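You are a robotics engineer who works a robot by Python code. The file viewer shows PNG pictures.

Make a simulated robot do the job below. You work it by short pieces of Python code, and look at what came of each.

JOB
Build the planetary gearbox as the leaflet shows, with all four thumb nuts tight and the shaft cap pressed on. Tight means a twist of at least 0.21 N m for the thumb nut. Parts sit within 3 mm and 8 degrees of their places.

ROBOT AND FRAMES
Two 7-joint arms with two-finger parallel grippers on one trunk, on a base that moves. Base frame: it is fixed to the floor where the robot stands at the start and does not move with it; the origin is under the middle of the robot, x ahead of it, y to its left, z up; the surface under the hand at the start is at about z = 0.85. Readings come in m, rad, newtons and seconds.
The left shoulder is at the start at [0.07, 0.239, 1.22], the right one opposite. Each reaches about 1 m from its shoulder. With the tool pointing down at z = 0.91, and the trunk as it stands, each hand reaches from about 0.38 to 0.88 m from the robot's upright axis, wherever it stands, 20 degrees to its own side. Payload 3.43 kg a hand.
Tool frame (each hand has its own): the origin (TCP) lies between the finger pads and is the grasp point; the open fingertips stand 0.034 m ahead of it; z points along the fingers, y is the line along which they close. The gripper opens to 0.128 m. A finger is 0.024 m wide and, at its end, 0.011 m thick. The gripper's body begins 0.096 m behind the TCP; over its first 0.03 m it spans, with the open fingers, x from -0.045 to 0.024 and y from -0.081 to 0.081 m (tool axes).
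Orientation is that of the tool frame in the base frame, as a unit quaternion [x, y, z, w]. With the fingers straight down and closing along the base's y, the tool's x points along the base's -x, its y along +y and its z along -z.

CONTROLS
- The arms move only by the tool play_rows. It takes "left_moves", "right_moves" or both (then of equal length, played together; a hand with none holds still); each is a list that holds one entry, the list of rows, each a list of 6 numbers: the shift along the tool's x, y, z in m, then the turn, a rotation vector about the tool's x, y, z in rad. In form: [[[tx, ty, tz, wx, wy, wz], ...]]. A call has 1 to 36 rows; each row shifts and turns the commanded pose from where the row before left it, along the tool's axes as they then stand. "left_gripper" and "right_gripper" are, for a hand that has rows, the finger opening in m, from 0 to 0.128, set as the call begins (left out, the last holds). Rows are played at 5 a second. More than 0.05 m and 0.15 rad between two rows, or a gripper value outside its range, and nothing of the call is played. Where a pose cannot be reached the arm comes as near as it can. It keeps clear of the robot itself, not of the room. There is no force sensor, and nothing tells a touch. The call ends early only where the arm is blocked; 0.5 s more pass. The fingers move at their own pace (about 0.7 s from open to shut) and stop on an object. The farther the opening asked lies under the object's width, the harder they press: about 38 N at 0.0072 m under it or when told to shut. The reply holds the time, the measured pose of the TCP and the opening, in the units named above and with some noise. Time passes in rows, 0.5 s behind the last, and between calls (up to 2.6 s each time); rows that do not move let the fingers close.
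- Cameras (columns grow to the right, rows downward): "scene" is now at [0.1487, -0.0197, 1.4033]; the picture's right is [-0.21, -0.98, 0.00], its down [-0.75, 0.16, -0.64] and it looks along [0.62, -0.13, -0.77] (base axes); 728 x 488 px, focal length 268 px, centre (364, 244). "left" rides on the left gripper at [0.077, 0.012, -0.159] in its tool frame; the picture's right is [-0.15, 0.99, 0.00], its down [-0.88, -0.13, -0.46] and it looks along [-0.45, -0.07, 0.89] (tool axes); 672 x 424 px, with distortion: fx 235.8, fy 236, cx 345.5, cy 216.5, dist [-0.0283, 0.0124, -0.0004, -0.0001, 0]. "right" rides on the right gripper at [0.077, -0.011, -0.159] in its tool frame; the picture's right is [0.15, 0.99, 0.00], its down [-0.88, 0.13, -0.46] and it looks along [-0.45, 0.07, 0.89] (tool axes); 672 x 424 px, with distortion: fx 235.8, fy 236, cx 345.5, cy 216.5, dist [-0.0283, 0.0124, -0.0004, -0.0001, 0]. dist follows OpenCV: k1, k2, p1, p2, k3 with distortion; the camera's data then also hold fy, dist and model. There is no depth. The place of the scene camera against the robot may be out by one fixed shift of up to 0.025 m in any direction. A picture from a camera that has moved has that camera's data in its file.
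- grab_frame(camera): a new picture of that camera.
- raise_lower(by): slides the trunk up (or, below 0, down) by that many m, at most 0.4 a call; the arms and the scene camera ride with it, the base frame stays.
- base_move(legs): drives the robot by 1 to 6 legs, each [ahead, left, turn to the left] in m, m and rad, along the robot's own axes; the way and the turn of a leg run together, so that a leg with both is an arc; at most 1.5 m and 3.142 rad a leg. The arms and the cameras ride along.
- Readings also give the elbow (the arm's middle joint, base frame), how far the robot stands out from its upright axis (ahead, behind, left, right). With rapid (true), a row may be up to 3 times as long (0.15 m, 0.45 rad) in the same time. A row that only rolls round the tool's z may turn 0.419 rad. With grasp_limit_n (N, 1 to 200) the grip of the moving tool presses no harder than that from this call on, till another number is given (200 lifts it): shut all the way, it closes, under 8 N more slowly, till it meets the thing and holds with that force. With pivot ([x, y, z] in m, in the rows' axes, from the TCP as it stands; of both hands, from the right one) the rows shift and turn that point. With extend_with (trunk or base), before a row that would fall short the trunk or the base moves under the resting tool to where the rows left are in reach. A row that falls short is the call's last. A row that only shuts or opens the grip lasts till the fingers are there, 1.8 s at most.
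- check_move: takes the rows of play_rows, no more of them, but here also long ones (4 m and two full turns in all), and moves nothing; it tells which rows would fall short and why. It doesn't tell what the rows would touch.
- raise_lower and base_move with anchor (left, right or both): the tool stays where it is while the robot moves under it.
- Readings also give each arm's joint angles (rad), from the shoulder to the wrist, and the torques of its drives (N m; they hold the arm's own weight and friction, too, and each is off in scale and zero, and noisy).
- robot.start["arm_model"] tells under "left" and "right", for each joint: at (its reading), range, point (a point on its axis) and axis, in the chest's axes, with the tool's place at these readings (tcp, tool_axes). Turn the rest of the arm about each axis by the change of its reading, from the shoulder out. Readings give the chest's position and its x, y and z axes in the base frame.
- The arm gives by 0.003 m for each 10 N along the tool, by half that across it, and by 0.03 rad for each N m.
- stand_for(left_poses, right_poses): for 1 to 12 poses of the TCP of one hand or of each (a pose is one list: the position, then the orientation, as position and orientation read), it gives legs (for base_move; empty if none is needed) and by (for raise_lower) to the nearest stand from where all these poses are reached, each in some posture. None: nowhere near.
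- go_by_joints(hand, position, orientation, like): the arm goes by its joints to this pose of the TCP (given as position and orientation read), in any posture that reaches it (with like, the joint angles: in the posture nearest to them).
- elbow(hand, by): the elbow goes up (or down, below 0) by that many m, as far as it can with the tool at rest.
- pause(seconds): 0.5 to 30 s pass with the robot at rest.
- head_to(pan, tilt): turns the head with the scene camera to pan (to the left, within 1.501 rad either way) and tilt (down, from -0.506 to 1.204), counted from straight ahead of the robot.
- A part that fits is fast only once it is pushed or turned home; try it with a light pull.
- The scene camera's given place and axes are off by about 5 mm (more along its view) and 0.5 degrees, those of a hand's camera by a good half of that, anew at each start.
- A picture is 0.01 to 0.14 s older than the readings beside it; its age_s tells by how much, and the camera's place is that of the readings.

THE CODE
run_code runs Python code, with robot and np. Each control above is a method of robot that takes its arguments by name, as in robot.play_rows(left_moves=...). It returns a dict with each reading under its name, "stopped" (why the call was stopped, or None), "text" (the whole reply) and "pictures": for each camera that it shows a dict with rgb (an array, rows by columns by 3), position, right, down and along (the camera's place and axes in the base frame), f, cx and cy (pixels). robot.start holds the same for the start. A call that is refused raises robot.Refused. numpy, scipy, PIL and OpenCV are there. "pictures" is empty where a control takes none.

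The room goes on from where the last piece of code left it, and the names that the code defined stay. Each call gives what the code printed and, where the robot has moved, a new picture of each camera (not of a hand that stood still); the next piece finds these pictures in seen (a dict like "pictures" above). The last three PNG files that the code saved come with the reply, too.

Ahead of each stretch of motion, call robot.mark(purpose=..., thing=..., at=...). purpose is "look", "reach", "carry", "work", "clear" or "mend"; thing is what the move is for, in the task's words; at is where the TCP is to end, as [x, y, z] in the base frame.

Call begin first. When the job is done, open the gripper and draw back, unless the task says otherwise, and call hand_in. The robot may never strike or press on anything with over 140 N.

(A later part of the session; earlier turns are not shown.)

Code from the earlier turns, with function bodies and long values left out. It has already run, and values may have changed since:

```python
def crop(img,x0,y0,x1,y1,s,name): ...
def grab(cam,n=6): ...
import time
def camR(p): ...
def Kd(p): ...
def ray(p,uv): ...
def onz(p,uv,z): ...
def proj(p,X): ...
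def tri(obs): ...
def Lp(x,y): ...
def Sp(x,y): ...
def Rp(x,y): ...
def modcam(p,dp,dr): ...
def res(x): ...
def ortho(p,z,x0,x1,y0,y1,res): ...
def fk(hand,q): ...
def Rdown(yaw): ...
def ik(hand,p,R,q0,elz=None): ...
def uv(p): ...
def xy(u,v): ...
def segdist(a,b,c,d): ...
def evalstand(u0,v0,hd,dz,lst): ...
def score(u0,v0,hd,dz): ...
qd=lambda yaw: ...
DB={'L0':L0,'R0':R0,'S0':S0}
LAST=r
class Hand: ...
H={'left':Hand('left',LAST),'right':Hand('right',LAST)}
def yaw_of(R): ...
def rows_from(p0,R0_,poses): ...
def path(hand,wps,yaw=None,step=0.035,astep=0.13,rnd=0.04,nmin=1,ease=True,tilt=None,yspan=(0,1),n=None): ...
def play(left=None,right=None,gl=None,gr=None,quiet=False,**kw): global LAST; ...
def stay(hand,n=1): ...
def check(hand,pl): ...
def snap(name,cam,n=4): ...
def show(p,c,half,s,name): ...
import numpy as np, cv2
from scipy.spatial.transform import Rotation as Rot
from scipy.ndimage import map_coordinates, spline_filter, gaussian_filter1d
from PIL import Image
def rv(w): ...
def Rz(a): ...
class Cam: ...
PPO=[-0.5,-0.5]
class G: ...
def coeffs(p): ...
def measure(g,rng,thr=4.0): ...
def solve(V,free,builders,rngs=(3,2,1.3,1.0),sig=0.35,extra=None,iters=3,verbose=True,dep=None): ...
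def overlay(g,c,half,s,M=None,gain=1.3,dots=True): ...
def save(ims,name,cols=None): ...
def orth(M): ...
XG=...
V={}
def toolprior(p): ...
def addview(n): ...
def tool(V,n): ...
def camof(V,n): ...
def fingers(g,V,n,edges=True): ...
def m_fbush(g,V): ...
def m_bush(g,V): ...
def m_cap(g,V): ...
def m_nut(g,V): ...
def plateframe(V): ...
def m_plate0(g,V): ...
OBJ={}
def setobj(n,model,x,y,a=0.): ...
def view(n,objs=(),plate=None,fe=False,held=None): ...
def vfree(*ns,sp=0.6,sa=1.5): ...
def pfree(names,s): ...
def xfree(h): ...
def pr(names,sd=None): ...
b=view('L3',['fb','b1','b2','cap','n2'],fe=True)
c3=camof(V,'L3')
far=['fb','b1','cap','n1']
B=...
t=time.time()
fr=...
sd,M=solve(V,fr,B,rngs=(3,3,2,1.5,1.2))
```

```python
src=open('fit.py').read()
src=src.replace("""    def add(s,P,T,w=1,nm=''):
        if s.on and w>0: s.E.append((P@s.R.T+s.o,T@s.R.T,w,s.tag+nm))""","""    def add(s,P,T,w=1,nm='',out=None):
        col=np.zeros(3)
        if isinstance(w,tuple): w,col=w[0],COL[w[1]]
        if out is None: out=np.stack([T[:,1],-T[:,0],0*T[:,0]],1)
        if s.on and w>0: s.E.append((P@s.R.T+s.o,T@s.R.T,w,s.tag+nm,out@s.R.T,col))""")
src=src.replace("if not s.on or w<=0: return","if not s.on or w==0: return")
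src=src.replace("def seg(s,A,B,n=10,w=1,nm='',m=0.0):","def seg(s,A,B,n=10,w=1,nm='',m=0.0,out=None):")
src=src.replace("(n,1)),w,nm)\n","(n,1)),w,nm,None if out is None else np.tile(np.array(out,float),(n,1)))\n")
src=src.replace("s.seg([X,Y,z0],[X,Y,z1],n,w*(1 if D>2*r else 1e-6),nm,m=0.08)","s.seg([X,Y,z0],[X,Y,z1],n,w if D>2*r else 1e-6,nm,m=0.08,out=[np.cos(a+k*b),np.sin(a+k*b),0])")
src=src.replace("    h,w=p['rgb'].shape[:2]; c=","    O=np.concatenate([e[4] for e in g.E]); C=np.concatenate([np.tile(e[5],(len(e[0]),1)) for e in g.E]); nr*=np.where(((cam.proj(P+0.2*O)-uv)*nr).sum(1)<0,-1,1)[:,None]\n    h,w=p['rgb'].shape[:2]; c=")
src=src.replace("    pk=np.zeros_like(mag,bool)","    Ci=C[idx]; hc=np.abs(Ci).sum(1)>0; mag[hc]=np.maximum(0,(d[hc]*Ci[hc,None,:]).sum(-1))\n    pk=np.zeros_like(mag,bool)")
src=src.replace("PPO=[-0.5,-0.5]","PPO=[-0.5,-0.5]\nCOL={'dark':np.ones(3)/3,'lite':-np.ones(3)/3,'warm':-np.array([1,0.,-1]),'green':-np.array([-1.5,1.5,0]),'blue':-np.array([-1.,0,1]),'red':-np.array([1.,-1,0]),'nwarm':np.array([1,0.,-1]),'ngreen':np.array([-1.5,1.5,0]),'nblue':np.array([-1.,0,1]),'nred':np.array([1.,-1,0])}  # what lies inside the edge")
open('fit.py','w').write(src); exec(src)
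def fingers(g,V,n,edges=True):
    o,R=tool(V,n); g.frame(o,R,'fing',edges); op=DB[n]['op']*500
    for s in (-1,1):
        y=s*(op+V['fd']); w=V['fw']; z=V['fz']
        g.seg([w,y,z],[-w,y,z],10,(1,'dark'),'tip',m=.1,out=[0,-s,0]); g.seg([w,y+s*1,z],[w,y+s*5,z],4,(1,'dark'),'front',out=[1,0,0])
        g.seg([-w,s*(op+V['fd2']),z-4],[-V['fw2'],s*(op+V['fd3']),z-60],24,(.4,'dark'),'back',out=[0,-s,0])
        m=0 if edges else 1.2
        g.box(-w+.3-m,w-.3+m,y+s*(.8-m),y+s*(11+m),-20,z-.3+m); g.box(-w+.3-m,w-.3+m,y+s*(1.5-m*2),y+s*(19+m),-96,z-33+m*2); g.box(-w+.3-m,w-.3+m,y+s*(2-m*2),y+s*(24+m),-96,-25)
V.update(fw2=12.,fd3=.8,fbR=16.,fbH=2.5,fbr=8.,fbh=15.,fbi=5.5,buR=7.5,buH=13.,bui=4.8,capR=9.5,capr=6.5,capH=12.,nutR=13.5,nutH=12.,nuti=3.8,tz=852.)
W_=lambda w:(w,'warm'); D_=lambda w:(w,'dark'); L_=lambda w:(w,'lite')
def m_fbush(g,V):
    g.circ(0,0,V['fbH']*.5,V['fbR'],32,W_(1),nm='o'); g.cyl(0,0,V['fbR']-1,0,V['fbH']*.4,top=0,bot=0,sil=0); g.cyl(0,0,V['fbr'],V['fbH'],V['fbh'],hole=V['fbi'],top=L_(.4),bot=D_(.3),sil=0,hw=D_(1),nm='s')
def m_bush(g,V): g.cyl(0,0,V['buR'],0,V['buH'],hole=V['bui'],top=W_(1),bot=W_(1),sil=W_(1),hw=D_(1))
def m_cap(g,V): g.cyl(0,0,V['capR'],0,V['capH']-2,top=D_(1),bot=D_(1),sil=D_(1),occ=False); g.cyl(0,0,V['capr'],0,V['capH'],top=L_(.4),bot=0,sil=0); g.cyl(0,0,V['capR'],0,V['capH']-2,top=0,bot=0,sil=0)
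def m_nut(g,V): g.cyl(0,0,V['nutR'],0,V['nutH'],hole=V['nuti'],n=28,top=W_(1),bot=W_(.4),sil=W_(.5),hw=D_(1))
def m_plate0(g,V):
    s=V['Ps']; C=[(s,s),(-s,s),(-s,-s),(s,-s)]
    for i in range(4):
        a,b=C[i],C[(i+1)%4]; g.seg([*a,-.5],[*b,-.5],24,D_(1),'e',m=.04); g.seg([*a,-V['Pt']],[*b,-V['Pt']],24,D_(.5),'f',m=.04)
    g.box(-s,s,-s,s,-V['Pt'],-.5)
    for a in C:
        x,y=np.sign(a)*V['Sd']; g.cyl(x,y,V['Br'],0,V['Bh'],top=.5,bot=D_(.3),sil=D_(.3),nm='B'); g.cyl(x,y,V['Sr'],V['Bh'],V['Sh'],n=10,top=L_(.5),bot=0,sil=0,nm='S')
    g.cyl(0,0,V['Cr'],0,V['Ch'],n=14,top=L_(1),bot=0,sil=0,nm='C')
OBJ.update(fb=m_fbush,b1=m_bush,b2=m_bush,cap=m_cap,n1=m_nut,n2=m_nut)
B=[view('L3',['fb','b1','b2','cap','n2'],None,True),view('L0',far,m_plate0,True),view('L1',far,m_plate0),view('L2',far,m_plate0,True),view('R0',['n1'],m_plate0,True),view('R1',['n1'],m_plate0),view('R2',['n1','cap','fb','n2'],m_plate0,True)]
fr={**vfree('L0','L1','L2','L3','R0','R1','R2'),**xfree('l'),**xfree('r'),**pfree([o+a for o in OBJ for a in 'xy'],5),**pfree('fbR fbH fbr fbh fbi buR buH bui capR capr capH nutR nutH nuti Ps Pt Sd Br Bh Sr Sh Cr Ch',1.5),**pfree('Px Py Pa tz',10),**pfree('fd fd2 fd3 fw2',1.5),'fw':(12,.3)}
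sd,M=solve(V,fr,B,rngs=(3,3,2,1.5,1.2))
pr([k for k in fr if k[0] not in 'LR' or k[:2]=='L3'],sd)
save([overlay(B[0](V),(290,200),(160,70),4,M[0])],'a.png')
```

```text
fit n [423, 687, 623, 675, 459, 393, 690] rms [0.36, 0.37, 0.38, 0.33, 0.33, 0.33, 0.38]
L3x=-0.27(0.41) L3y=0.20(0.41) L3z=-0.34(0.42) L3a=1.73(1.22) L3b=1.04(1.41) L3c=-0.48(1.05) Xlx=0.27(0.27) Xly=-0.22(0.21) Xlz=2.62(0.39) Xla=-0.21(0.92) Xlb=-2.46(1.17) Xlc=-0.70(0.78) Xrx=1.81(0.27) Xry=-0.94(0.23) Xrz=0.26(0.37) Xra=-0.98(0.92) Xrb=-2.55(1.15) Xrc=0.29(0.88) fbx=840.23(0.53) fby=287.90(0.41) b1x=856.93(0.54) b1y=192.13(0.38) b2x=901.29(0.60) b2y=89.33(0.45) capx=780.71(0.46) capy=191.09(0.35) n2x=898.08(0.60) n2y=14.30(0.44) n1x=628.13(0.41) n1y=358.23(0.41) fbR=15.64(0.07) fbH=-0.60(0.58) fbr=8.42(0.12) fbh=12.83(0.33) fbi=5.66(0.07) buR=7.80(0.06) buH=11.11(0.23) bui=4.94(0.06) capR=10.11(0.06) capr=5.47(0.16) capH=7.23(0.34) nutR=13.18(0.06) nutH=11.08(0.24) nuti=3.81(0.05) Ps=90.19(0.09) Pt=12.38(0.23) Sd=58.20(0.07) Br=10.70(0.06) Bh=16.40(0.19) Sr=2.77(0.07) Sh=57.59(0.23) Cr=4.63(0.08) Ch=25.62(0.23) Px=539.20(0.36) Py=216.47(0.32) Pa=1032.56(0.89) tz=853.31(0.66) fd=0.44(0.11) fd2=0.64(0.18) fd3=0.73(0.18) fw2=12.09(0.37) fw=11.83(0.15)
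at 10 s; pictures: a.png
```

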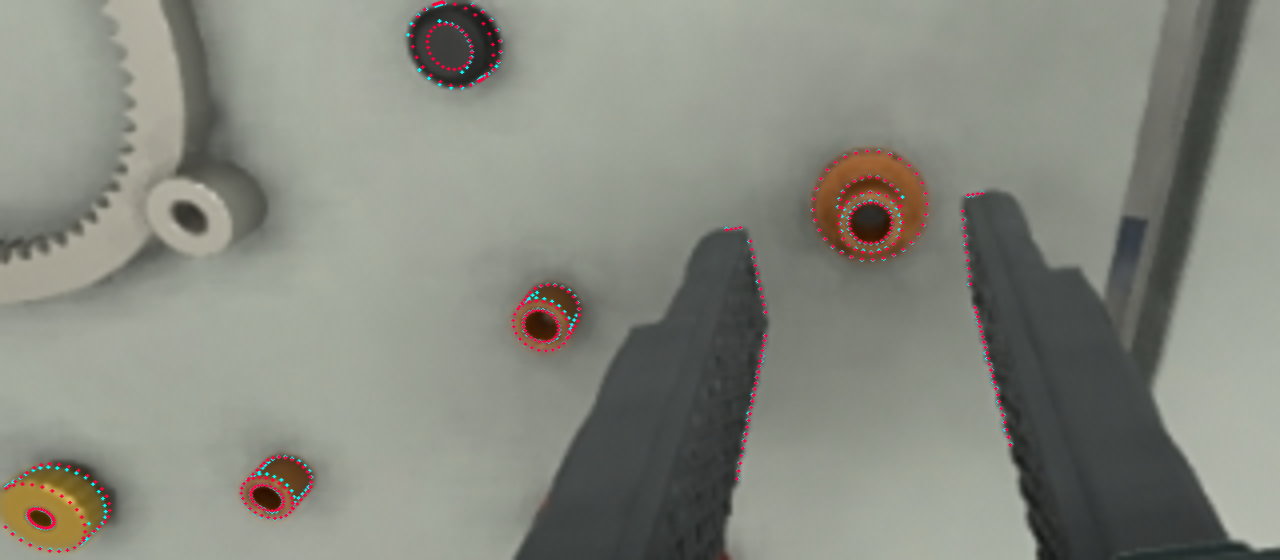

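```python
def actual(n):
    o,R=tool(V,n); return o,R
def off(n): return actual(n)[0]*1e-3-DB[n]['cmd_p']
def tilt(n): return Rot.from_matrix(actual(n)[1]@DB[n]['cmd_R'].T).as_rotvec()*1e3
print(off('L3')*1e3,tilt('L3'))
tgt=np.array([V['fbx'],V['fby'],891.])*1e-3-off('L3')
r=play(left=path('left',[tgt],step=0.018),gl=0.036)
snap('L4','left',6); addview('L4')
B.append(view('L4',['fb','b1','b2','cap','n2'],None,True)); fr.update(vfree('L4'))
solve(V,vfree('L4',sp=1,sa=2),B[-1:])
sd,M=solve(V,fr,B,rngs=(2,1.5,1.2))
pr([k for k in fr if k[0] not in 'LR' or k[:2] in('L3','L4')],sd)
print(off('L4')*1e3,tilt('L4'),actual('L4')[0])
save([overlay(B[-1](V),(280,220),(160,70),4,M[-1])],'a.png'); save([overlay(B[-1](V),(345,200),(45,35),10,dots=False,gain=1.7)],'b.png')
```

```text
[-3.0078 -0.639  -0.2589] [ 2.1293  0.1255 -2.3505]
l t10.9 cmd [0.8432 0.2885 0.8913] yaw 0.000 err [-2.5  0.5  0. ] [ 2.  0. -2.] op 0.0362 q [ 1.31  0.6  -1.6   1.41 -1.76  1.37 -2.26] elb [0.6  0.52 1.2 ] ch 1.300
fit n [304] rms [0.4]
fit n [433, 677, 620, 676, 459, 392, 683, 324] rms [0.37, 0.38, 0.41, 0.35, 0.35, 0.34, 0.39, 0.41]
L3x=-0.13(0.34) L3y=0.53(0.33) L3z=-0.52(0.37) L3a=0.78(1.08) L3b=0.91(1.35) L3c=-0.99(0.87) Xlx=0.20(0.24) Xly=-0.26(0.19) Xlz=3.00(0.34) Xla=-0.42(0.82) Xlb=-2.82(1.10) Xlc=-0.67(0.74) Xrx=1.78(0.25) Xry=-1.02(0.22) Xrz=0.72(0.32) Xra=-1.36(0.90) Xrb=-3.23(1.14) Xrc=-0.02(0.86) fbx=840.49(0.44) fby=288.17(0.33) b1x=857.08(0.44) b1y=192.43(0.31) b2x=901.42(0.50) b2y=89.68(0.39) capx=781.03(0.38) capy=191.33(0.30) n2x=898.25(0.50) n2y=14.51(0.40) n1x=628.39(0.35) n1y=358.42(0.35) fbR=15.63(0.06) fbH=0.43(0.56) fbr=8.49(0.12) fbh=13.45(0.32) fbi=5.65(0.07) buR=7.73(0.04) buH=11.79(0.14) bui=4.96(0.04) capR=9.98(0.04) capr=6.30(0.12) capH=9.86(0.25) nutR=13.17(0.05) nutH=11.74(0.22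) nuti=3.87(0.05) Ps=90.17(0.08) Pt=12.90(0.23) Sd=58.25(0.06) Br=10.76(0.05) Bh=16.32(0.19) Sr=2.76(0.07) Sh=57.45(0.22) Cr=4.64(0.08) Ch=25.51(0.23) Px=539.52(0.31) Py=216.71(0.29) Pa=1032.87(0.86) tz=852.42(0.56) fd=0.31(0.09) fd2=0.51(0.13) fd3=0.57(0.13) fw2=11.98(0.30) fw=11.79(0.12) L4x=-0.18(0.35) L4y=-0.42(0.36) L4z=0.62(0.39) L4a=1.36(1.08) L4b=0.11(1.34) L4c=0.36(0.93)
[-3.0413 -0.0671  1.4497] [ 3.0828  0.2397 -2.137 ] [840.1942 288.4711 892.7086]
at 11 s; pictures: scene, left, a.png, b.png
```

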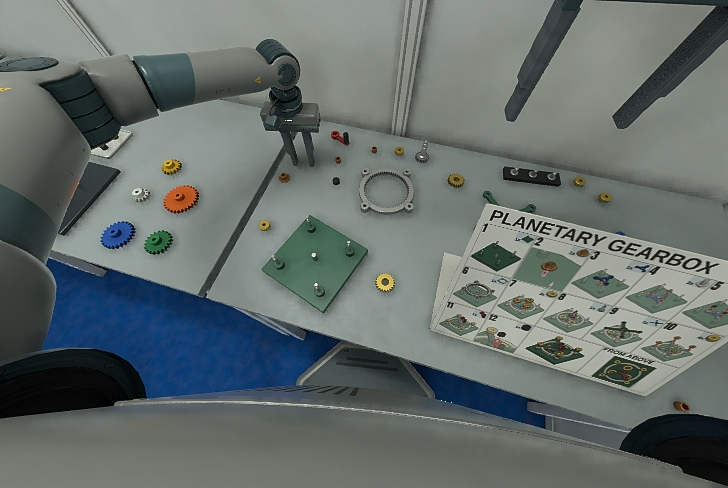

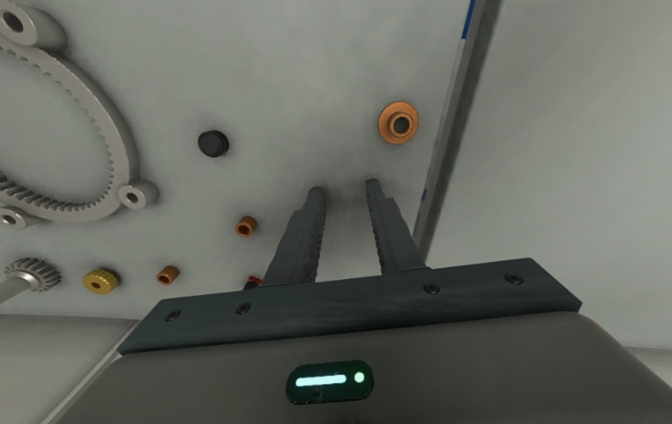

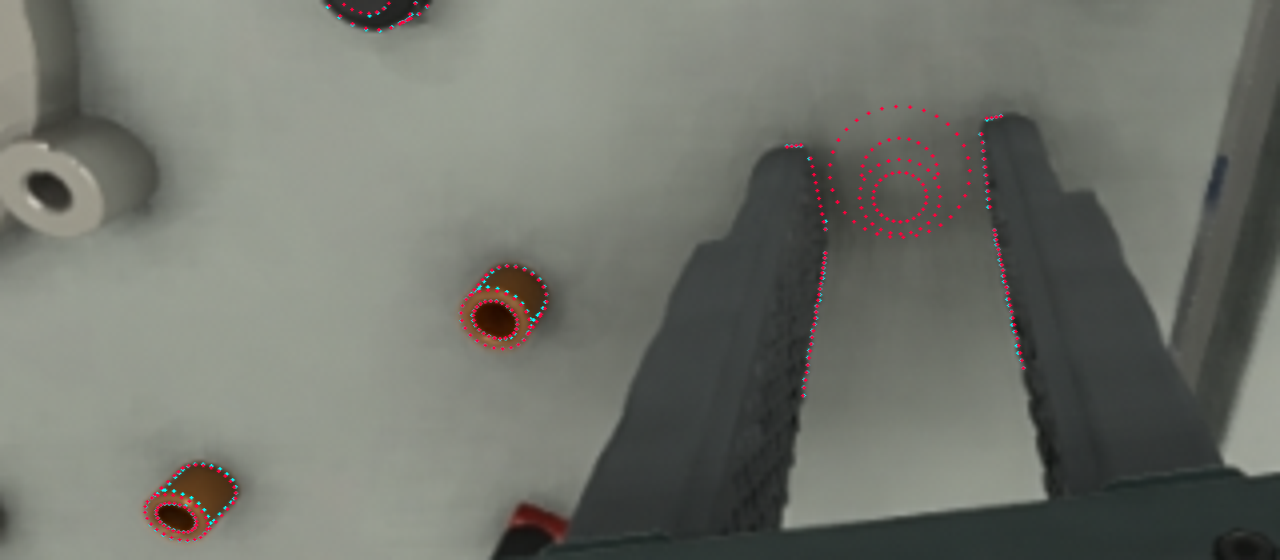

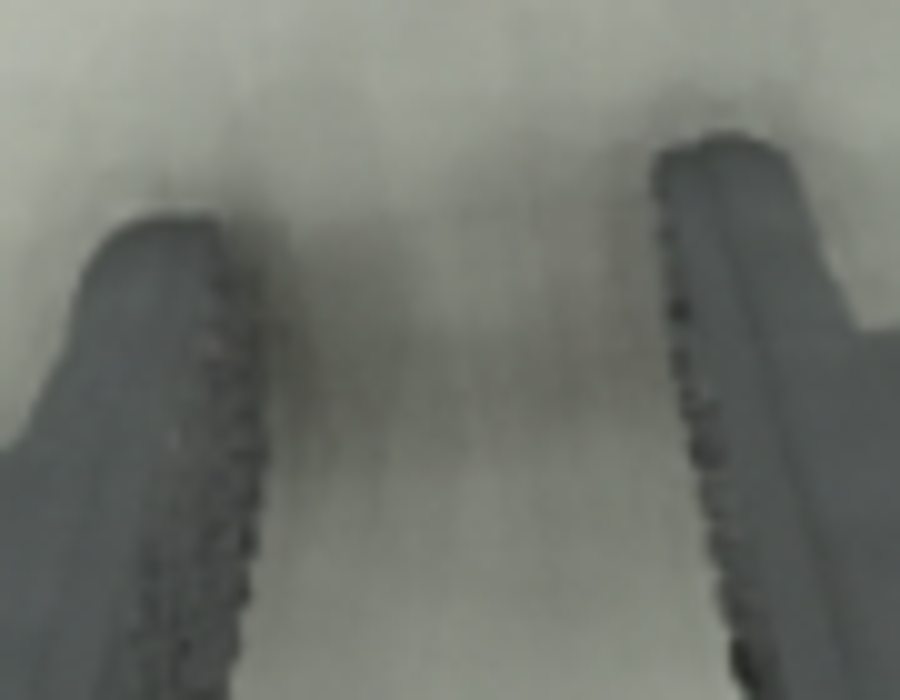

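```python
print(LAST['text'])
X=camof(V,'L4').onz((400.5,125),865.5); print(X,uv(X*1e-3))
setobj('fbn',m_fbush,X[0],X[1])
B[-1]=view('L4',['fbn','b1','b2','cap','n2'],None,True); fr.update(pfree('fbnx fbny',5))
solve(V,pfree('fbnx fbny',5),B[-1:])
sd,M=solve(V,fr,B,rngs=(2,1.5,1.2))
pr('fbnx fbny fbR fbH fbr fbh fbi tz buH capH nutH Xlx Xly Xlz Xlb',sd)
print(off('L4')*1e3,actual('L4')[0])
p=grab('left',3)
save([overlay(B[-1](V),(399,123),(45,35),8,M[-1]),overlay(B[-1](V),(399,123),(45,35),8,dots=False)],'a.png')
print(np.abs(p['rgb']-DB['L4']['rgb'])[90:160,360:440].mean())
```

```text
time_s: 10.9
left_position: [0.8407, 0.289, 0.8913]
left_orientation: [0.001, 1.0, 0.001, 0.0]
left_opening: 0.0362
left_joint angles: [1.311, 0.6, -1.597, 1.41, -1.763, 1.367, -2.26]
left_joint torques: [27.9, 2.54, 8.09, 1.93, -0.11, -0.05, 0.0]
left_elbow: [0.6028, 0.5226, 1.2026]
right_position: [0.6101, -0.156, 1.2389]
right_orientation: [0.026, 1.0, 0.0, -0.001]
right_opening: 0.1281
right_joint angles: [1.597, 0.768, -1.051, 2.131, -1.248, 2.009, -1.7]
right_joint torques: [21.64, 1.07, 10.78, -2.16, 0.02, 0.14, -0.49]
right_elbow: [0.5215, -0.4444, 1.3269]
left joints allow a turn about the tool's z of: [0.698, -5.411]
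trunk travel left (down, up): [-0.78, 0.16]
robot x, y, heading: [0.1536, 0.0936, -0.048]
stands out: [0.734, 0.299, 0.529, 0.599]
chest position: [0.155, 0.0909, 1.3003]
chest axes: [[0.9986, -0.052, -0.0043], [0.052, 0.9986, 0.0002], [0.0043, -0.0004, 1.0]]
head pan, tilt: [0.098, 1.1]
[788.7121 337.6843 865.5   ] [0.6864 0.5148]
fit n [398] rms [0.36]
fit n [433, 674, 614, 676, 459, 392, 681, 425] rms [0.34, 0.38, 0.4, 0.36, 0.34, 0.33, 0.39, 0.43]
fbnx=788.82(0.40) fbny=338.05(0.41) fbR=15.66(0.05) fbH=0.10(0.54) fbr=8.21(0.08) fbh=12.97(0.31) fbi=5.88(0.05) tz=852.50(0.56) buH=11.76(0.14) capH=9.95(0.25) nutH=11.58(0.21) Xlx=0.18(0.24) Xly=-0.24(0.18) Xlz=3.01(0.34) Xlb=-2.72(1.09)
[-3.0551 -0.1397  1.3204] [840.1804 288.3986 892.5793]
2.9081845
at 11 s; pictures: a.png
```

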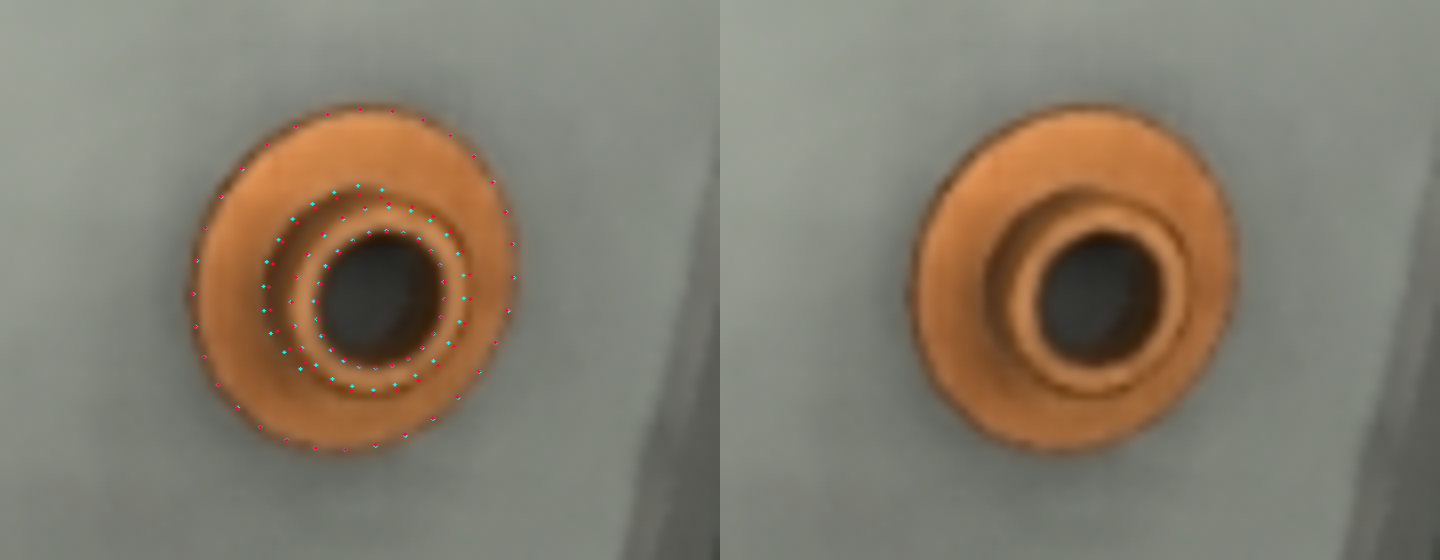

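```python
robot.mark(purpose='mend',thing='flanged bush',at=[0.789,0.338,0.891])
o=off('L4'); o[2]=0.0005
tgt=np.array([V['fbnx'],V['fbny'],914.])*1e-3-o
cur=H['left'].p
r=play(left=path('left',[cur+[0,0,0.036],[tgt[0],tgt[1],0.927],tgt],step=0.022,rnd=0.018),gl=0.042)
snap('L5','left',6); addview('L5')
B.append(view('L5',['fbn','b1','b2','cap','n2'],None,True)); fr.update(vfree('L5'))
solve(V,vfree('L5',sp=1,sa=2),B[-1:])
sd,M=solve(V,fr,B,rngs=(2,1.5,1.2))
pr('fbnx fbny fbR fbH fbr fbh fbi tz buH capH nutH Xlx Xly Xlz Xla Xlb Xlc L5x L5y L5z L5a L5b L5c',sd)
print(off('L5')*1e3,tilt('L5'),actual('L5')[0])
save([overlay(B[-1](V),(280,220),(160,70),4,M[-1])],'a.png')
```

```text
l t12.8 cmd [0.7919 0.3382 0.9135] yaw 0.000 err [-3.   0.3 -0.6] [ 2.  2. -4.] op 0.0424 q [ 1.32  0.78 -1.59  1.64 -1.77  1.39 -2.2 ] elb [0.57 0.58 1.22] ch 1.300
fit n [355] rms [0.32]
fit n [433, 669, 610, 675, 459, 392, 676, 429, 366] rms [0.33, 0.36, 0.39, 0.36, 0.34, 0.33, 0.39, 0.43, 0.37]
fbnx=788.76(0.35) fbny=338.16(0.33) fbR=15.68(0.04) fbH=0.29(0.49) fbr=8.20(0.07) fbh=12.95(0.26) fbi=5.90(0.04) tz=852.01(0.51) buH=11.90(0.12) capH=10.61(0.20) nutH=11.52(0.19) Xlx=-0.01(0.23) Xly=-0.30(0.17) Xlz=3.05(0.30) Xla=-0.51(0.75) Xlb=-2.14(1.05) Xlc=-0.88(0.71) L5x=0.65(0.31) L5y=-0.46(0.33) L5z=0.93(0.35) L5a=-0.14(0.94) L5b=-0.12(1.27) L5c=0.94(0.80)
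[-1.593  -0.1756  0.4416] [ 2.485   1.7437 -2.6532] [790.2775 338.011  913.9416]
at 13 s; pictures: scene, left, a.png
```

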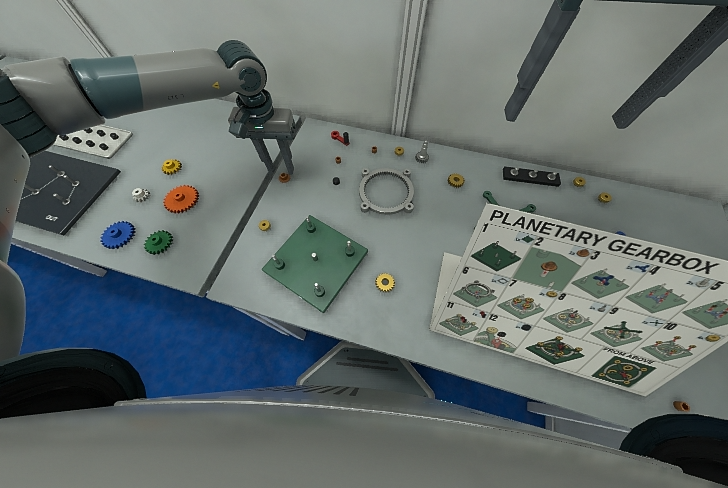

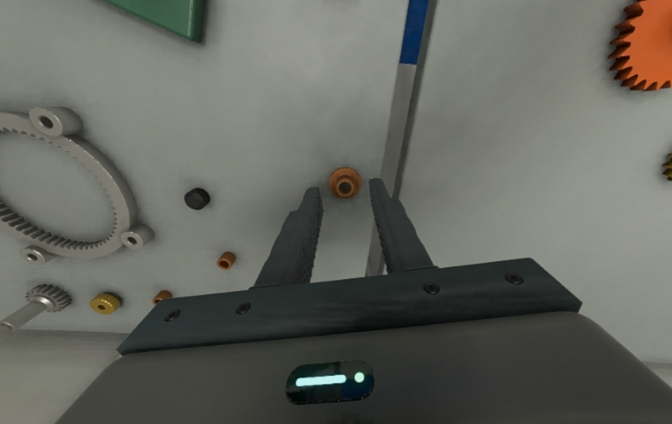

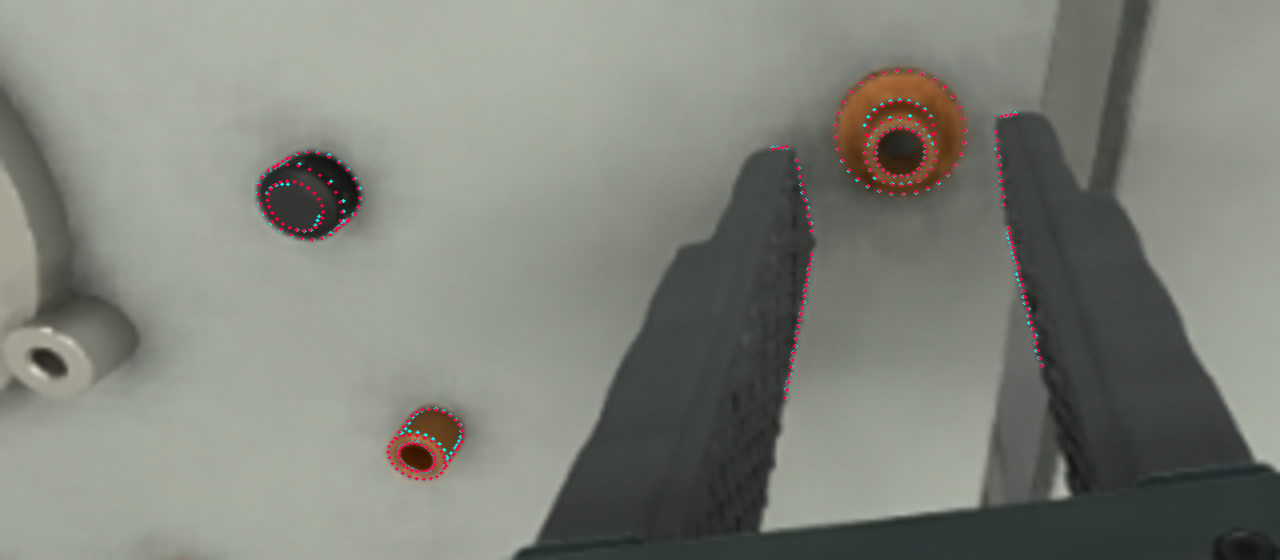

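```python
robot.mark(purpose='reach',thing='flanged bush',at=[0.789,0.338,0.891])
tgt=np.array([V['fbnx'],V['fbny'],890.5])*1e-3-off('L5')
r=play(left=path('left',[tgt],step=0.008))
def locate(n,cam,objs,plate=None,free='',held=None,nfr=5,fe=True,rngs=(3,2,1.3,1.0),add=True):
    snap(n,cam,nfr); addview(n); b=view(n,objs,plate,fe,held)
    f={**vfree(n,sp=.8,sa=1.8),**(pfree(free,2) if isinstance(free,str) else free)}
    sd,M=solve(V,f,[b],rngs=rngs); BV[n]=b
    print(n,'off',np.round(off(n)*1e3,2),'tilt',np.round(tilt(n),1),'at',np.round(actual(n)[0],2)); return b,M[0],sd
BV={}
b,m,sd=locate('L6','left',['fbn','b1','b2','cap','n2'])
o,R=actual('L6'); print((np.array([V['fbnx'],V['fbny'],V['tz']])-o)@R)
save([overlay(b(V),(345,200),(45,35),10,m,gain=1.7)],'a.png')
```

```text
l t14.0 cmd [0.7904 0.3383 0.8901] yaw 0.000 err [-1.  -0.2 -0.7] [ 2.  2. -4.] op 0.0424 q [ 1.29  0.76 -1.6   1.62 -1.79  1.36 -2.21] elb [0.57 0.58 1.21] ch 1.300
fit n [335] rms [0.33]
L6 off [-1.63 -0.63  0.51] tilt [ 3.6  1.3 -2.4] at [788.73 337.71 890.56]
[-0.0864  0.3177 38.553 ]
at 14 s; pictures: scene, left, a.png
```

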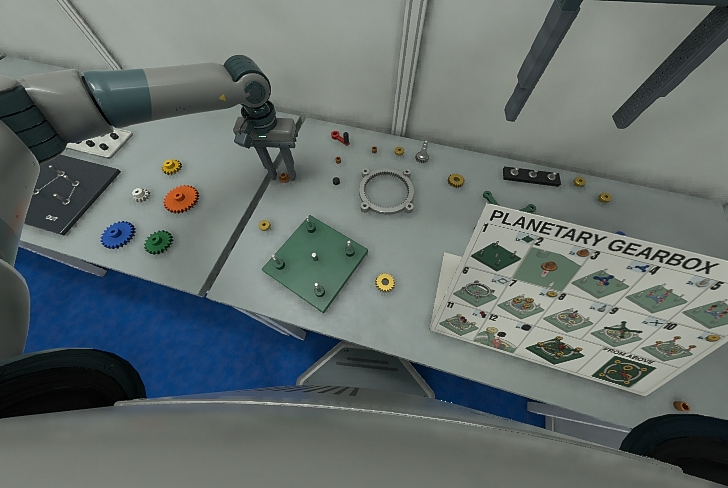

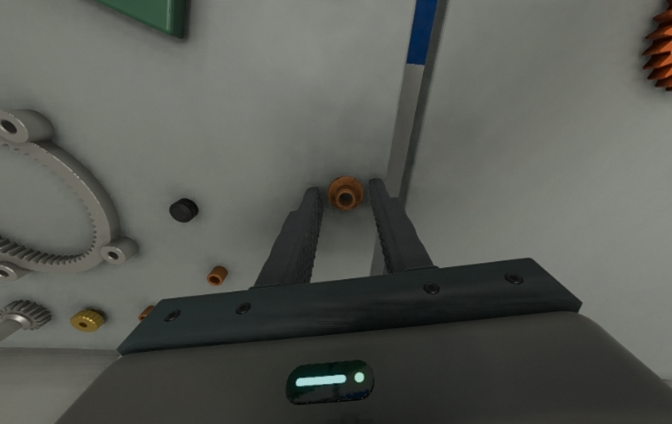

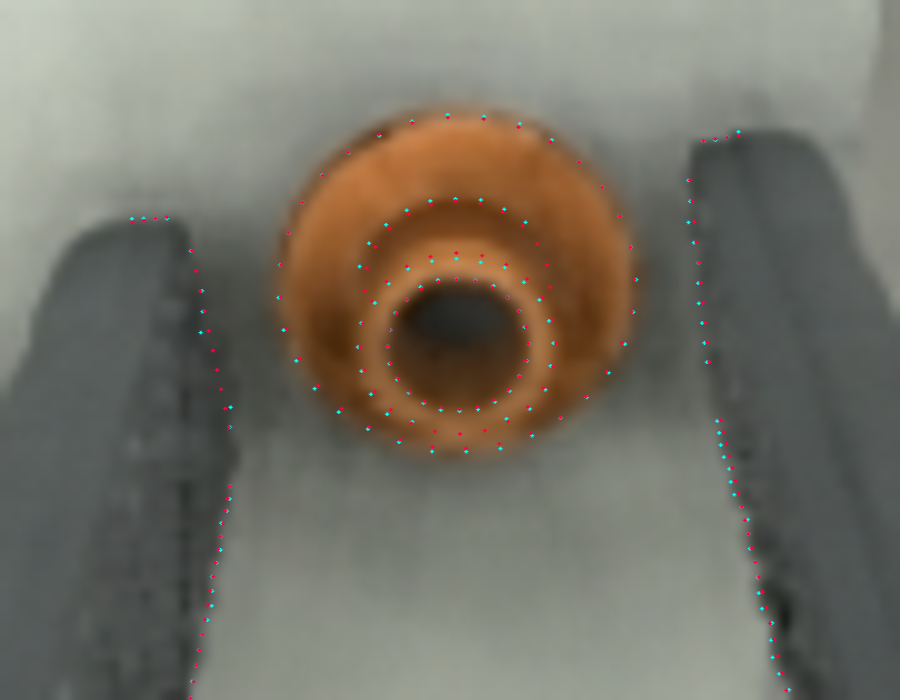

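```python
r=play(left=stay('left'),gl=0.0,grasp_limit_n=20)
snap('L7','left',4); addview('L7')
if 0.012<r['left_opening']<0.02:
    robot.mark(purpose='carry',thing='flanged bush',at=[0.5395,0.2167,0.904])
    cur=H['left'].p
    r=play(left=path('left',[cur+[0,0,0.10],[0.5415,0.217,0.995],[0.5415,0.217,0.955]],step=0.035,rnd=0.05))
    snap('L8','left',6); addview('L8')
    b=view('L8',['n1'],m_plate0,False)
    save([overlay(b(V),(345,170),(170,140),3.5)],'a.png'); save([overlay(b(V),(345,190),(45,35),8,dots=False,gain=1.7),overlay(view('L7',['fbn'])(V),(345,190),(45,35),8,gain=1.7)],'b.png')
```

```text
l t15.7 cmd [0.7904 0.3383 0.8901] yaw 0.000 err [-0.9 -0.1 -1.1] [ 2.  4. -4.] op 0.0169 q [ 1.29  0.76 -1.6   1.62 -1.79  1.36 -2.21] elb [0.57 0.58 1.21] ch 1.300
l t19.2 cmd [0.5415 0.217  0.955 ] yaw 0.000 err [-2.6 -1.2  1.7] [ 0.  4. -2.] op 0.0169 q [ 1.3   0.68 -1.64  2.43 -1.89  1.58 -1.33] elb [0.59 0.55 1.2 ] ch 1.300
at 19 s; pictures: scene, left, a.png, b.png
```

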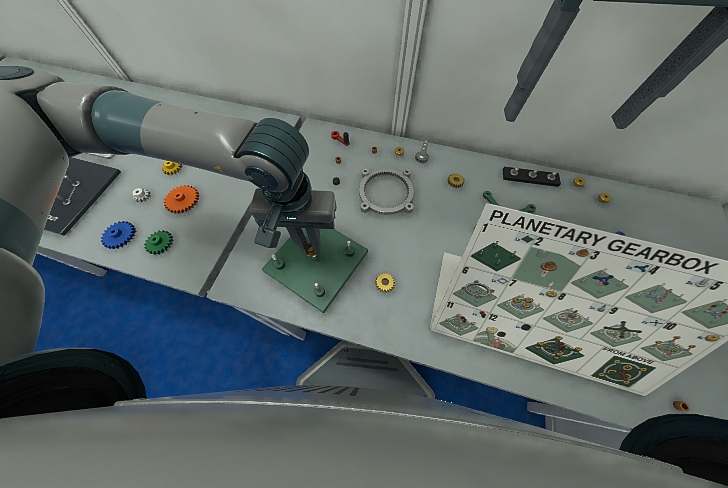

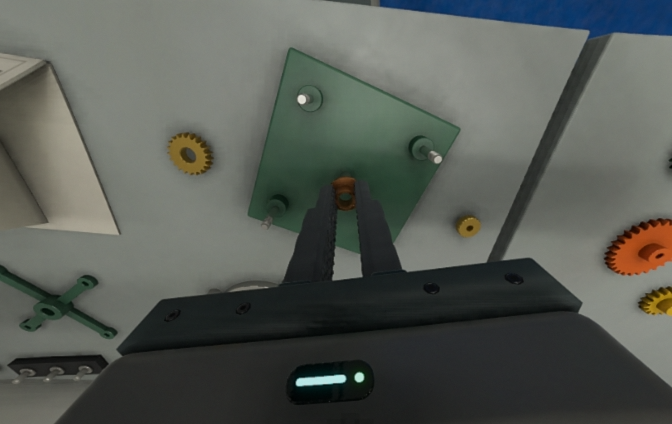

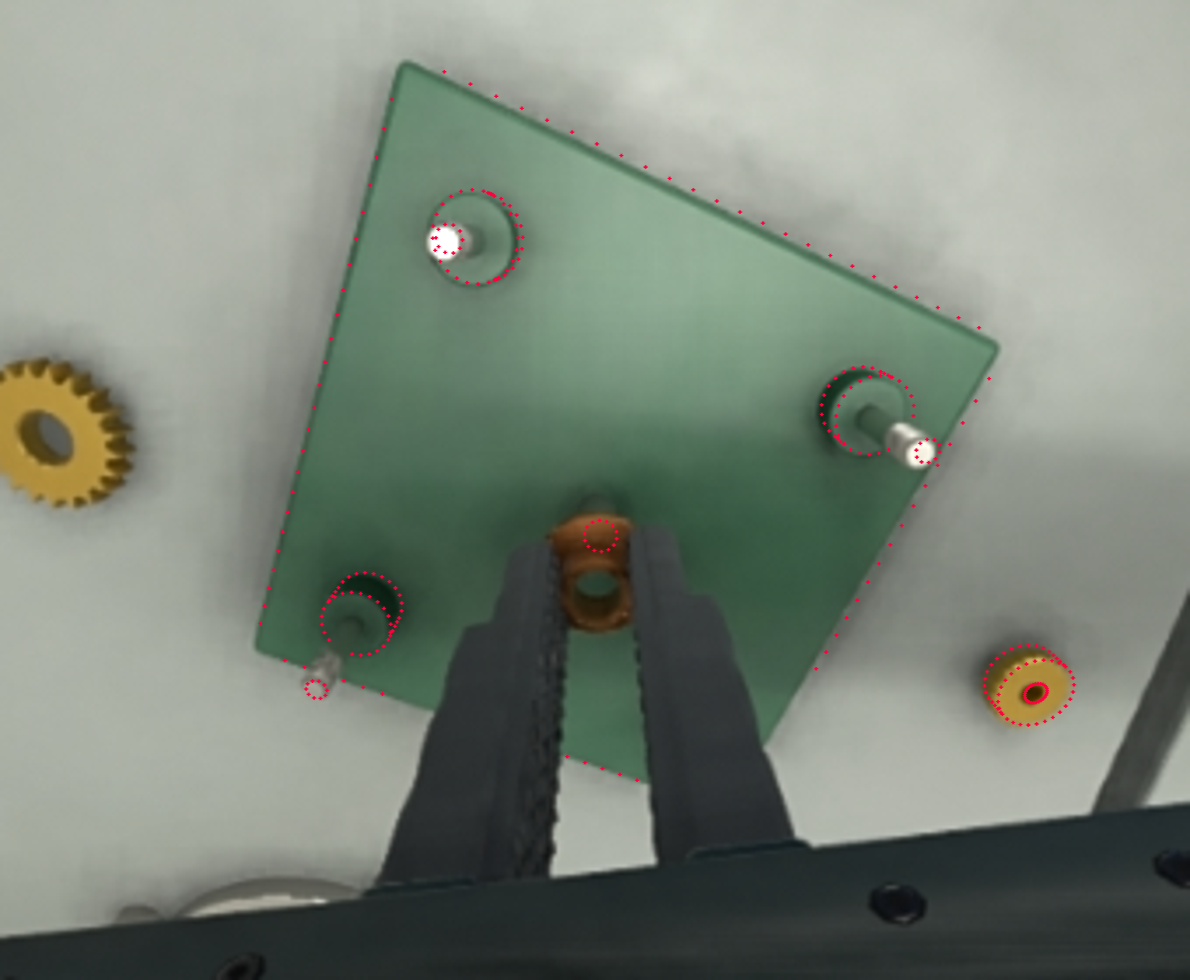

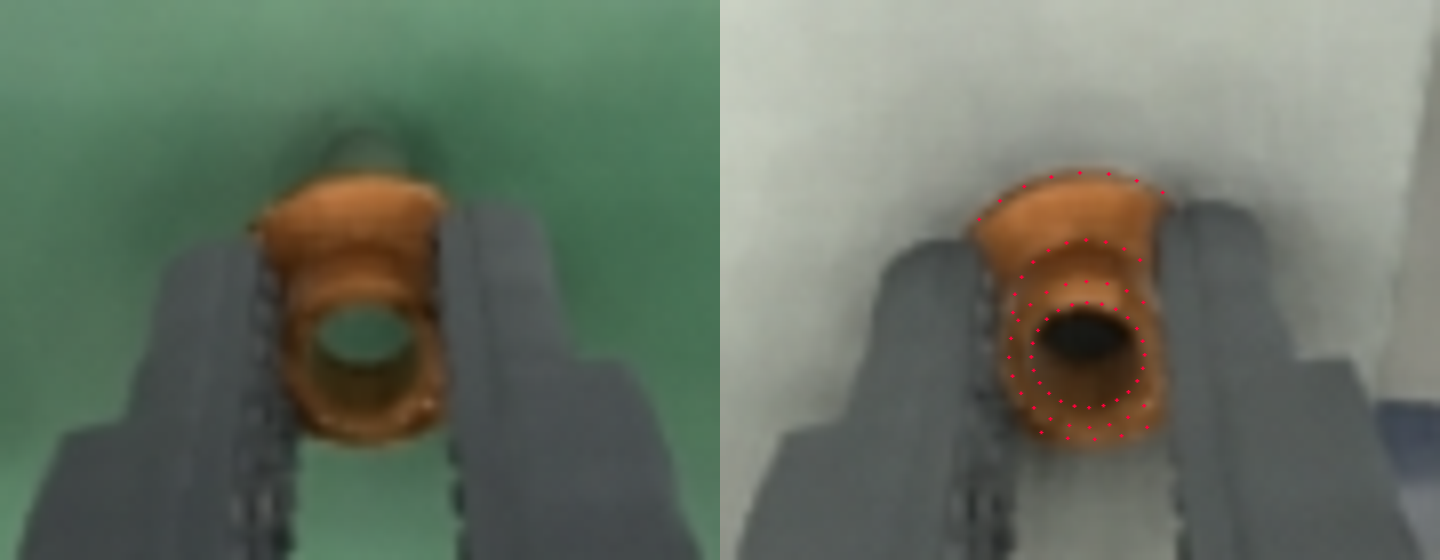

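```python
V.update(Pc=1.2,Sr=3.2)
def m_plate(g,V,post=True,boss=1,stud=1):
    s=V['Ps']; C=[(s,s),(-s,s),(-s,-s),(s,-s)]
    for i in range(4):
        a,b=C[i],C[(i+1)%4]; g.seg([*a,-V['Pc']],[*b,-V['Pc']],24,(1,'green'),'e',m=.04); g.seg([*a,-V['Pt']],[*b,-V['Pt']],24,D_(.3),'f',m=.04)
    g.box(-s,s,-s,s,-V['Pt'],-V['Pc'])
    for a in C:
        x,y=np.sign(a)*V['Sd']
        g.cyl(x,y,V['Br'],0,V['Bh'],top=L_(.6) if boss else 0,bot=D_(.4) if boss else 0,sil=0,nm='B')
        g.cyl(x,y,V['Sr'],V['Bh'],V['Sh'],n=16,top=L_(1) if stud else 0,bot=0,sil=0,nm='S')
    g.cyl(0,0,V['Cr'],0,V['Ch'],n=16,top=L_(1) if post else 0,bot=0,sil=0,nm='C')
def heldf(model,key):
    def f(g,V,n):
        o,R=tool(V,n); g.frame(o+R@np.array([V[key+'x'],V[key+'y'],V[key+'z']]),R@np.diag([-1.,1,-1])@rv([V[key+'p']*1e-3,V[key+'q']*1e-3,0])@Rz(V[key+'a']*1e-3),'H:'); model(g,V)
    return f
def sethold(key,n,obj,z=None):
    o,R=actual(n); c=(np.array([V[obj+'x'],V[obj+'y'],V['tz'] if z is None else z])-o)@R
    V[key+'x'],V[key+'y'],V[key+'z']=c; V[key+'p']=V[key+'q']=0.; V[key+'a']=V[obj+'a']-yaw_of(R)*1e3; print(key,c)
def heldpos(key,n,dz=0):
    o,R=actual(n); return o+R@np.array([V[key+'x'],V[key+'y'],V[key+'z']-dz])
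sethold('hfb','L6','fbn')
def m_fbush_h(g,V):
    g.circ(0,0,V['fbH']*.5,V['fbR'],48,W_(1),nm='o'); g.cyl(0,0,V['fbR']-1,0,V['fbH']*.4,top=0,bot=0,sil=0); g.cyl(0,0,V['fbr'],V['fbH'],V['fbh'],hole=V['fbi'],top=0,bot=0,sil=0,hw=(1,'nwarm'),nm='s')
b8=view('L8',['n1'],m_plate,False,heldf(m_fbush_h,'hfb'))
solve(V,{**vfree('L8',sp=1,sa=2),**pfree('hfbx hfby',1)},[b8])
B=[view('L3',['fb','b1','b2','cap','n2'],None,True),view('L0',far,m_plate,True),view('L1',far,m_plate),view('L2',far,m_plate,True),view('R0',['n1'],m_plate,True),view('R1',['n1'],m_plate),view('R2',['n1','cap','fb','n2'],m_plate,True)]+[view(n,['fbn','b1','b2','cap','n2'],m_plate,True) for n in ('L4','L5','L6')]+[b8]
fr.update(vfree('L6','L8')); fr.update(pfree('hfbx hfby',1)); fr['Pc']=(1.2,.7); fr['Sr']=(3.2,1)
sd,M=solve(V,fr,B,rngs=(2,1.5,1.2))
pr([k for k in fr if k[0] not in 'LR' or k[:2] in('L8',)],sd)
o,R=actual('L6'); print((np.array([V['fbnx'],V['fbny'],V['tz']])-o)@R, V['hfbz'])
print(off('L8')*1e3,tilt('L8'),heldpos('hfb','L8'))
save([overlay(b8(V),(355,150),(125,110),5,M[-1])],'a.png')
```

```text
hfb [-0.0864  0.3177 38.553 ]
fit n [306] rms [0.35]
fit n [433, 660, 595, 667, 449, 364, 672, 422, 374, 347, 319] rms [0.37, 0.35, 0.36, 0.31, 0.33, 0.29, 0.34, 0.4, 0.38, 0.36, 0.38]
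Xlx=-0.17(0.20) Xly=-0.28(0.14) Xlz=3.28(0.28) Xla=-0.36(0.64) Xlb=-1.77(0.84) Xlc=-0.91(0.65) Xrx=1.45(0.23) Xry=-0.55(0.22) Xrz=0.86(0.26) Xra=0.54(0.87) Xrb=-2.27(1.06) Xrc=0.83(0.83) fbx=841.16(0.34) fby=287.99(0.26) b1x=857.74(0.34) b1y=191.90(0.26) b2x=902.28(0.40) b2y=88.76(0.34) capx=781.35(0.29) capy=190.99(0.24) n2x=898.94(0.40) n2y=13.61(0.35) n1x=628.54(0.28) n1y=358.26(0.26) fbR=15.80(0.03) fbH=0.92(0.44) fbr=8.24(0.06) fbh=13.27(0.23) fbi=5.94(0.03) buR=7.73(0.03) buH=12.03(0.11) bui=4.99(0.04) capR=9.91(0.03) capr=6.52(0.09) capH=11.18(0.16) nutR=13.18(0.04) nutH=12.23(0.18) nuti=3.90(0.04) Ps=89.92(0.07) Pt=14.24(0.26) Sd=58.09(0.05) Br=10.14(0.05) Bh=14.90(0.20) Sr=2.89(0.03) Sh=57.49(0.21) Cr=4.62(0.08) Ch=25.25(0.26) Px=539.28(0.24) Py=216.30(0.23) Pa=1033.02(0.72) tz=850.15(0.43) fd=0.22(0.06) fd2=0.35(0.11) fd3=0.48(0.10) fw2=12.07(0.26) fw=11.75(0.11) fbnx=789.32(0.30) fbny=338.20(0.25) L8x=-0.57(0.24) L8y=0.82(0.24) L8z=-0.10(0.27) L8a=-0.58(0.91) L8b=-1.31(1.02) L8c=-0.45(0.70) hfbx=-0.21(0.16) hfby=0.17(0.11) Pc=1.18(0.20)
[-0.5784  0.2399 39.9887] 38.553039493382684
[-2.6897 -0.5566  2.0767] [-0.8314  1.9782 -1.8501] [538.9454 216.5802 918.5232]
at 19 s; pictures: a.png
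```

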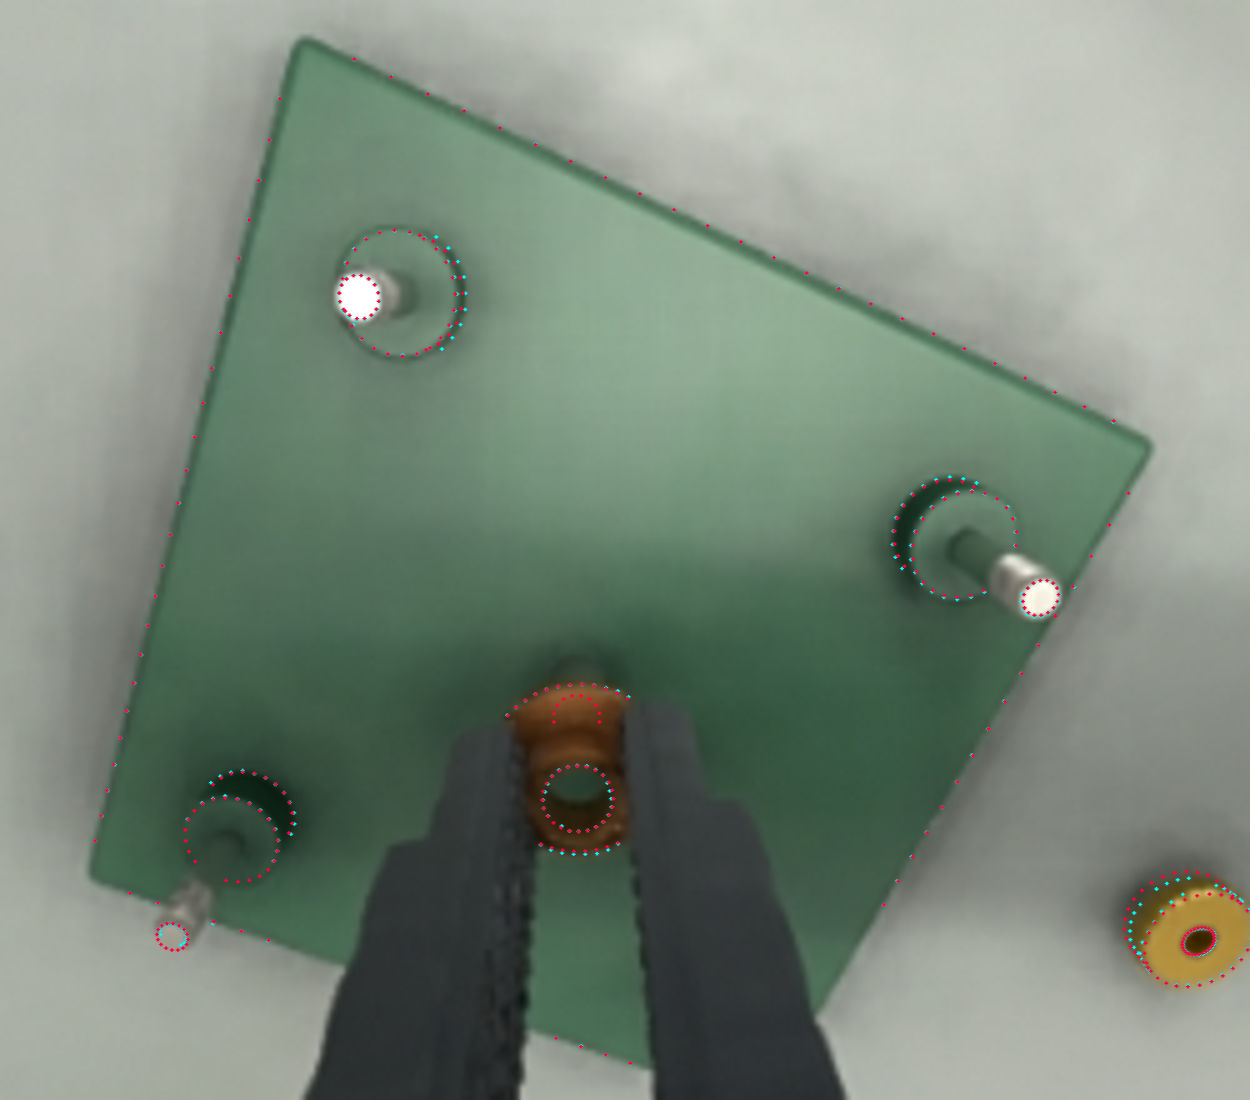

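```python
sd,M=solve(V,fr,B,rngs=(1.3,1.0),verbose=False)
sethold('hfb','L6','fbn'); solve(V,pfree('hfbx hfby',1),[b8]); pr('hfbx hfby hfbz tz Pt Ch Px Py Xlz Xlx Xlb')
def shift(hand,d,step=0.008,g=None,n=None,yaw=None,**kw):
    pl=path(hand,[H[hand].p+np.array(d)*1e-3],step=step,n=n,yaw=yaw)
    return play(**{hand:pl,'g'+hand[0]:g},**kw)
tg=np.array([V['Px'],V['Py'],V['tz']+V['Pt']+V['Ch']+3.5]); d=tg-heldpos('hfb','L8'); print(d)
r=shift('left',d,step=0.01)
b,m,sd=locate('L9','left',['n1'],m_plate,'hfbx hfby',heldf(m_fbush_h,'hfb'),fe=False); pr('hfbx hfby',sd)
print('err',tg-heldpos('hfb','L9'))
save([overlay(b(V),(355,150),(125,110),5,m)],'a.png')
```

```text
hfb [-0.5718  0.2432 40.3348]
fit n [307] rms [0.3]
hfbx=-0.69 hfby=0.09 hfbz=40.33 tz=849.61 Pt=15.04 Ch=25.26 Px=539.28 Py=216.21 Xlz=3.36 Xlx=-0.12 Xlb=-2.15
[ -0.1561  -0.2148 -23.5185]
l t20.4 cmd [0.5413 0.2168 0.9315] yaw 0.000 err [-2.1 -0.3 -0.1] [ 0.  4. -4.] op 0.0169 q [ 1.27  0.68 -1.69  2.4  -1.96  1.54 -1.35] elb [0.59 0.55 1.19] ch 1.300
fit n [299] rms [0.33]
L9 off [-1.95  0.24  1.17] tilt [-0.3  1.9 -2.4] at [539.4  217.02 932.65]
hfbx=-0.73(0.08) hfby=-0.03(0.12)
err [-0.7656 -0.7653  1.0917]
at 20 s; pictures: scene, left, a.png
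```

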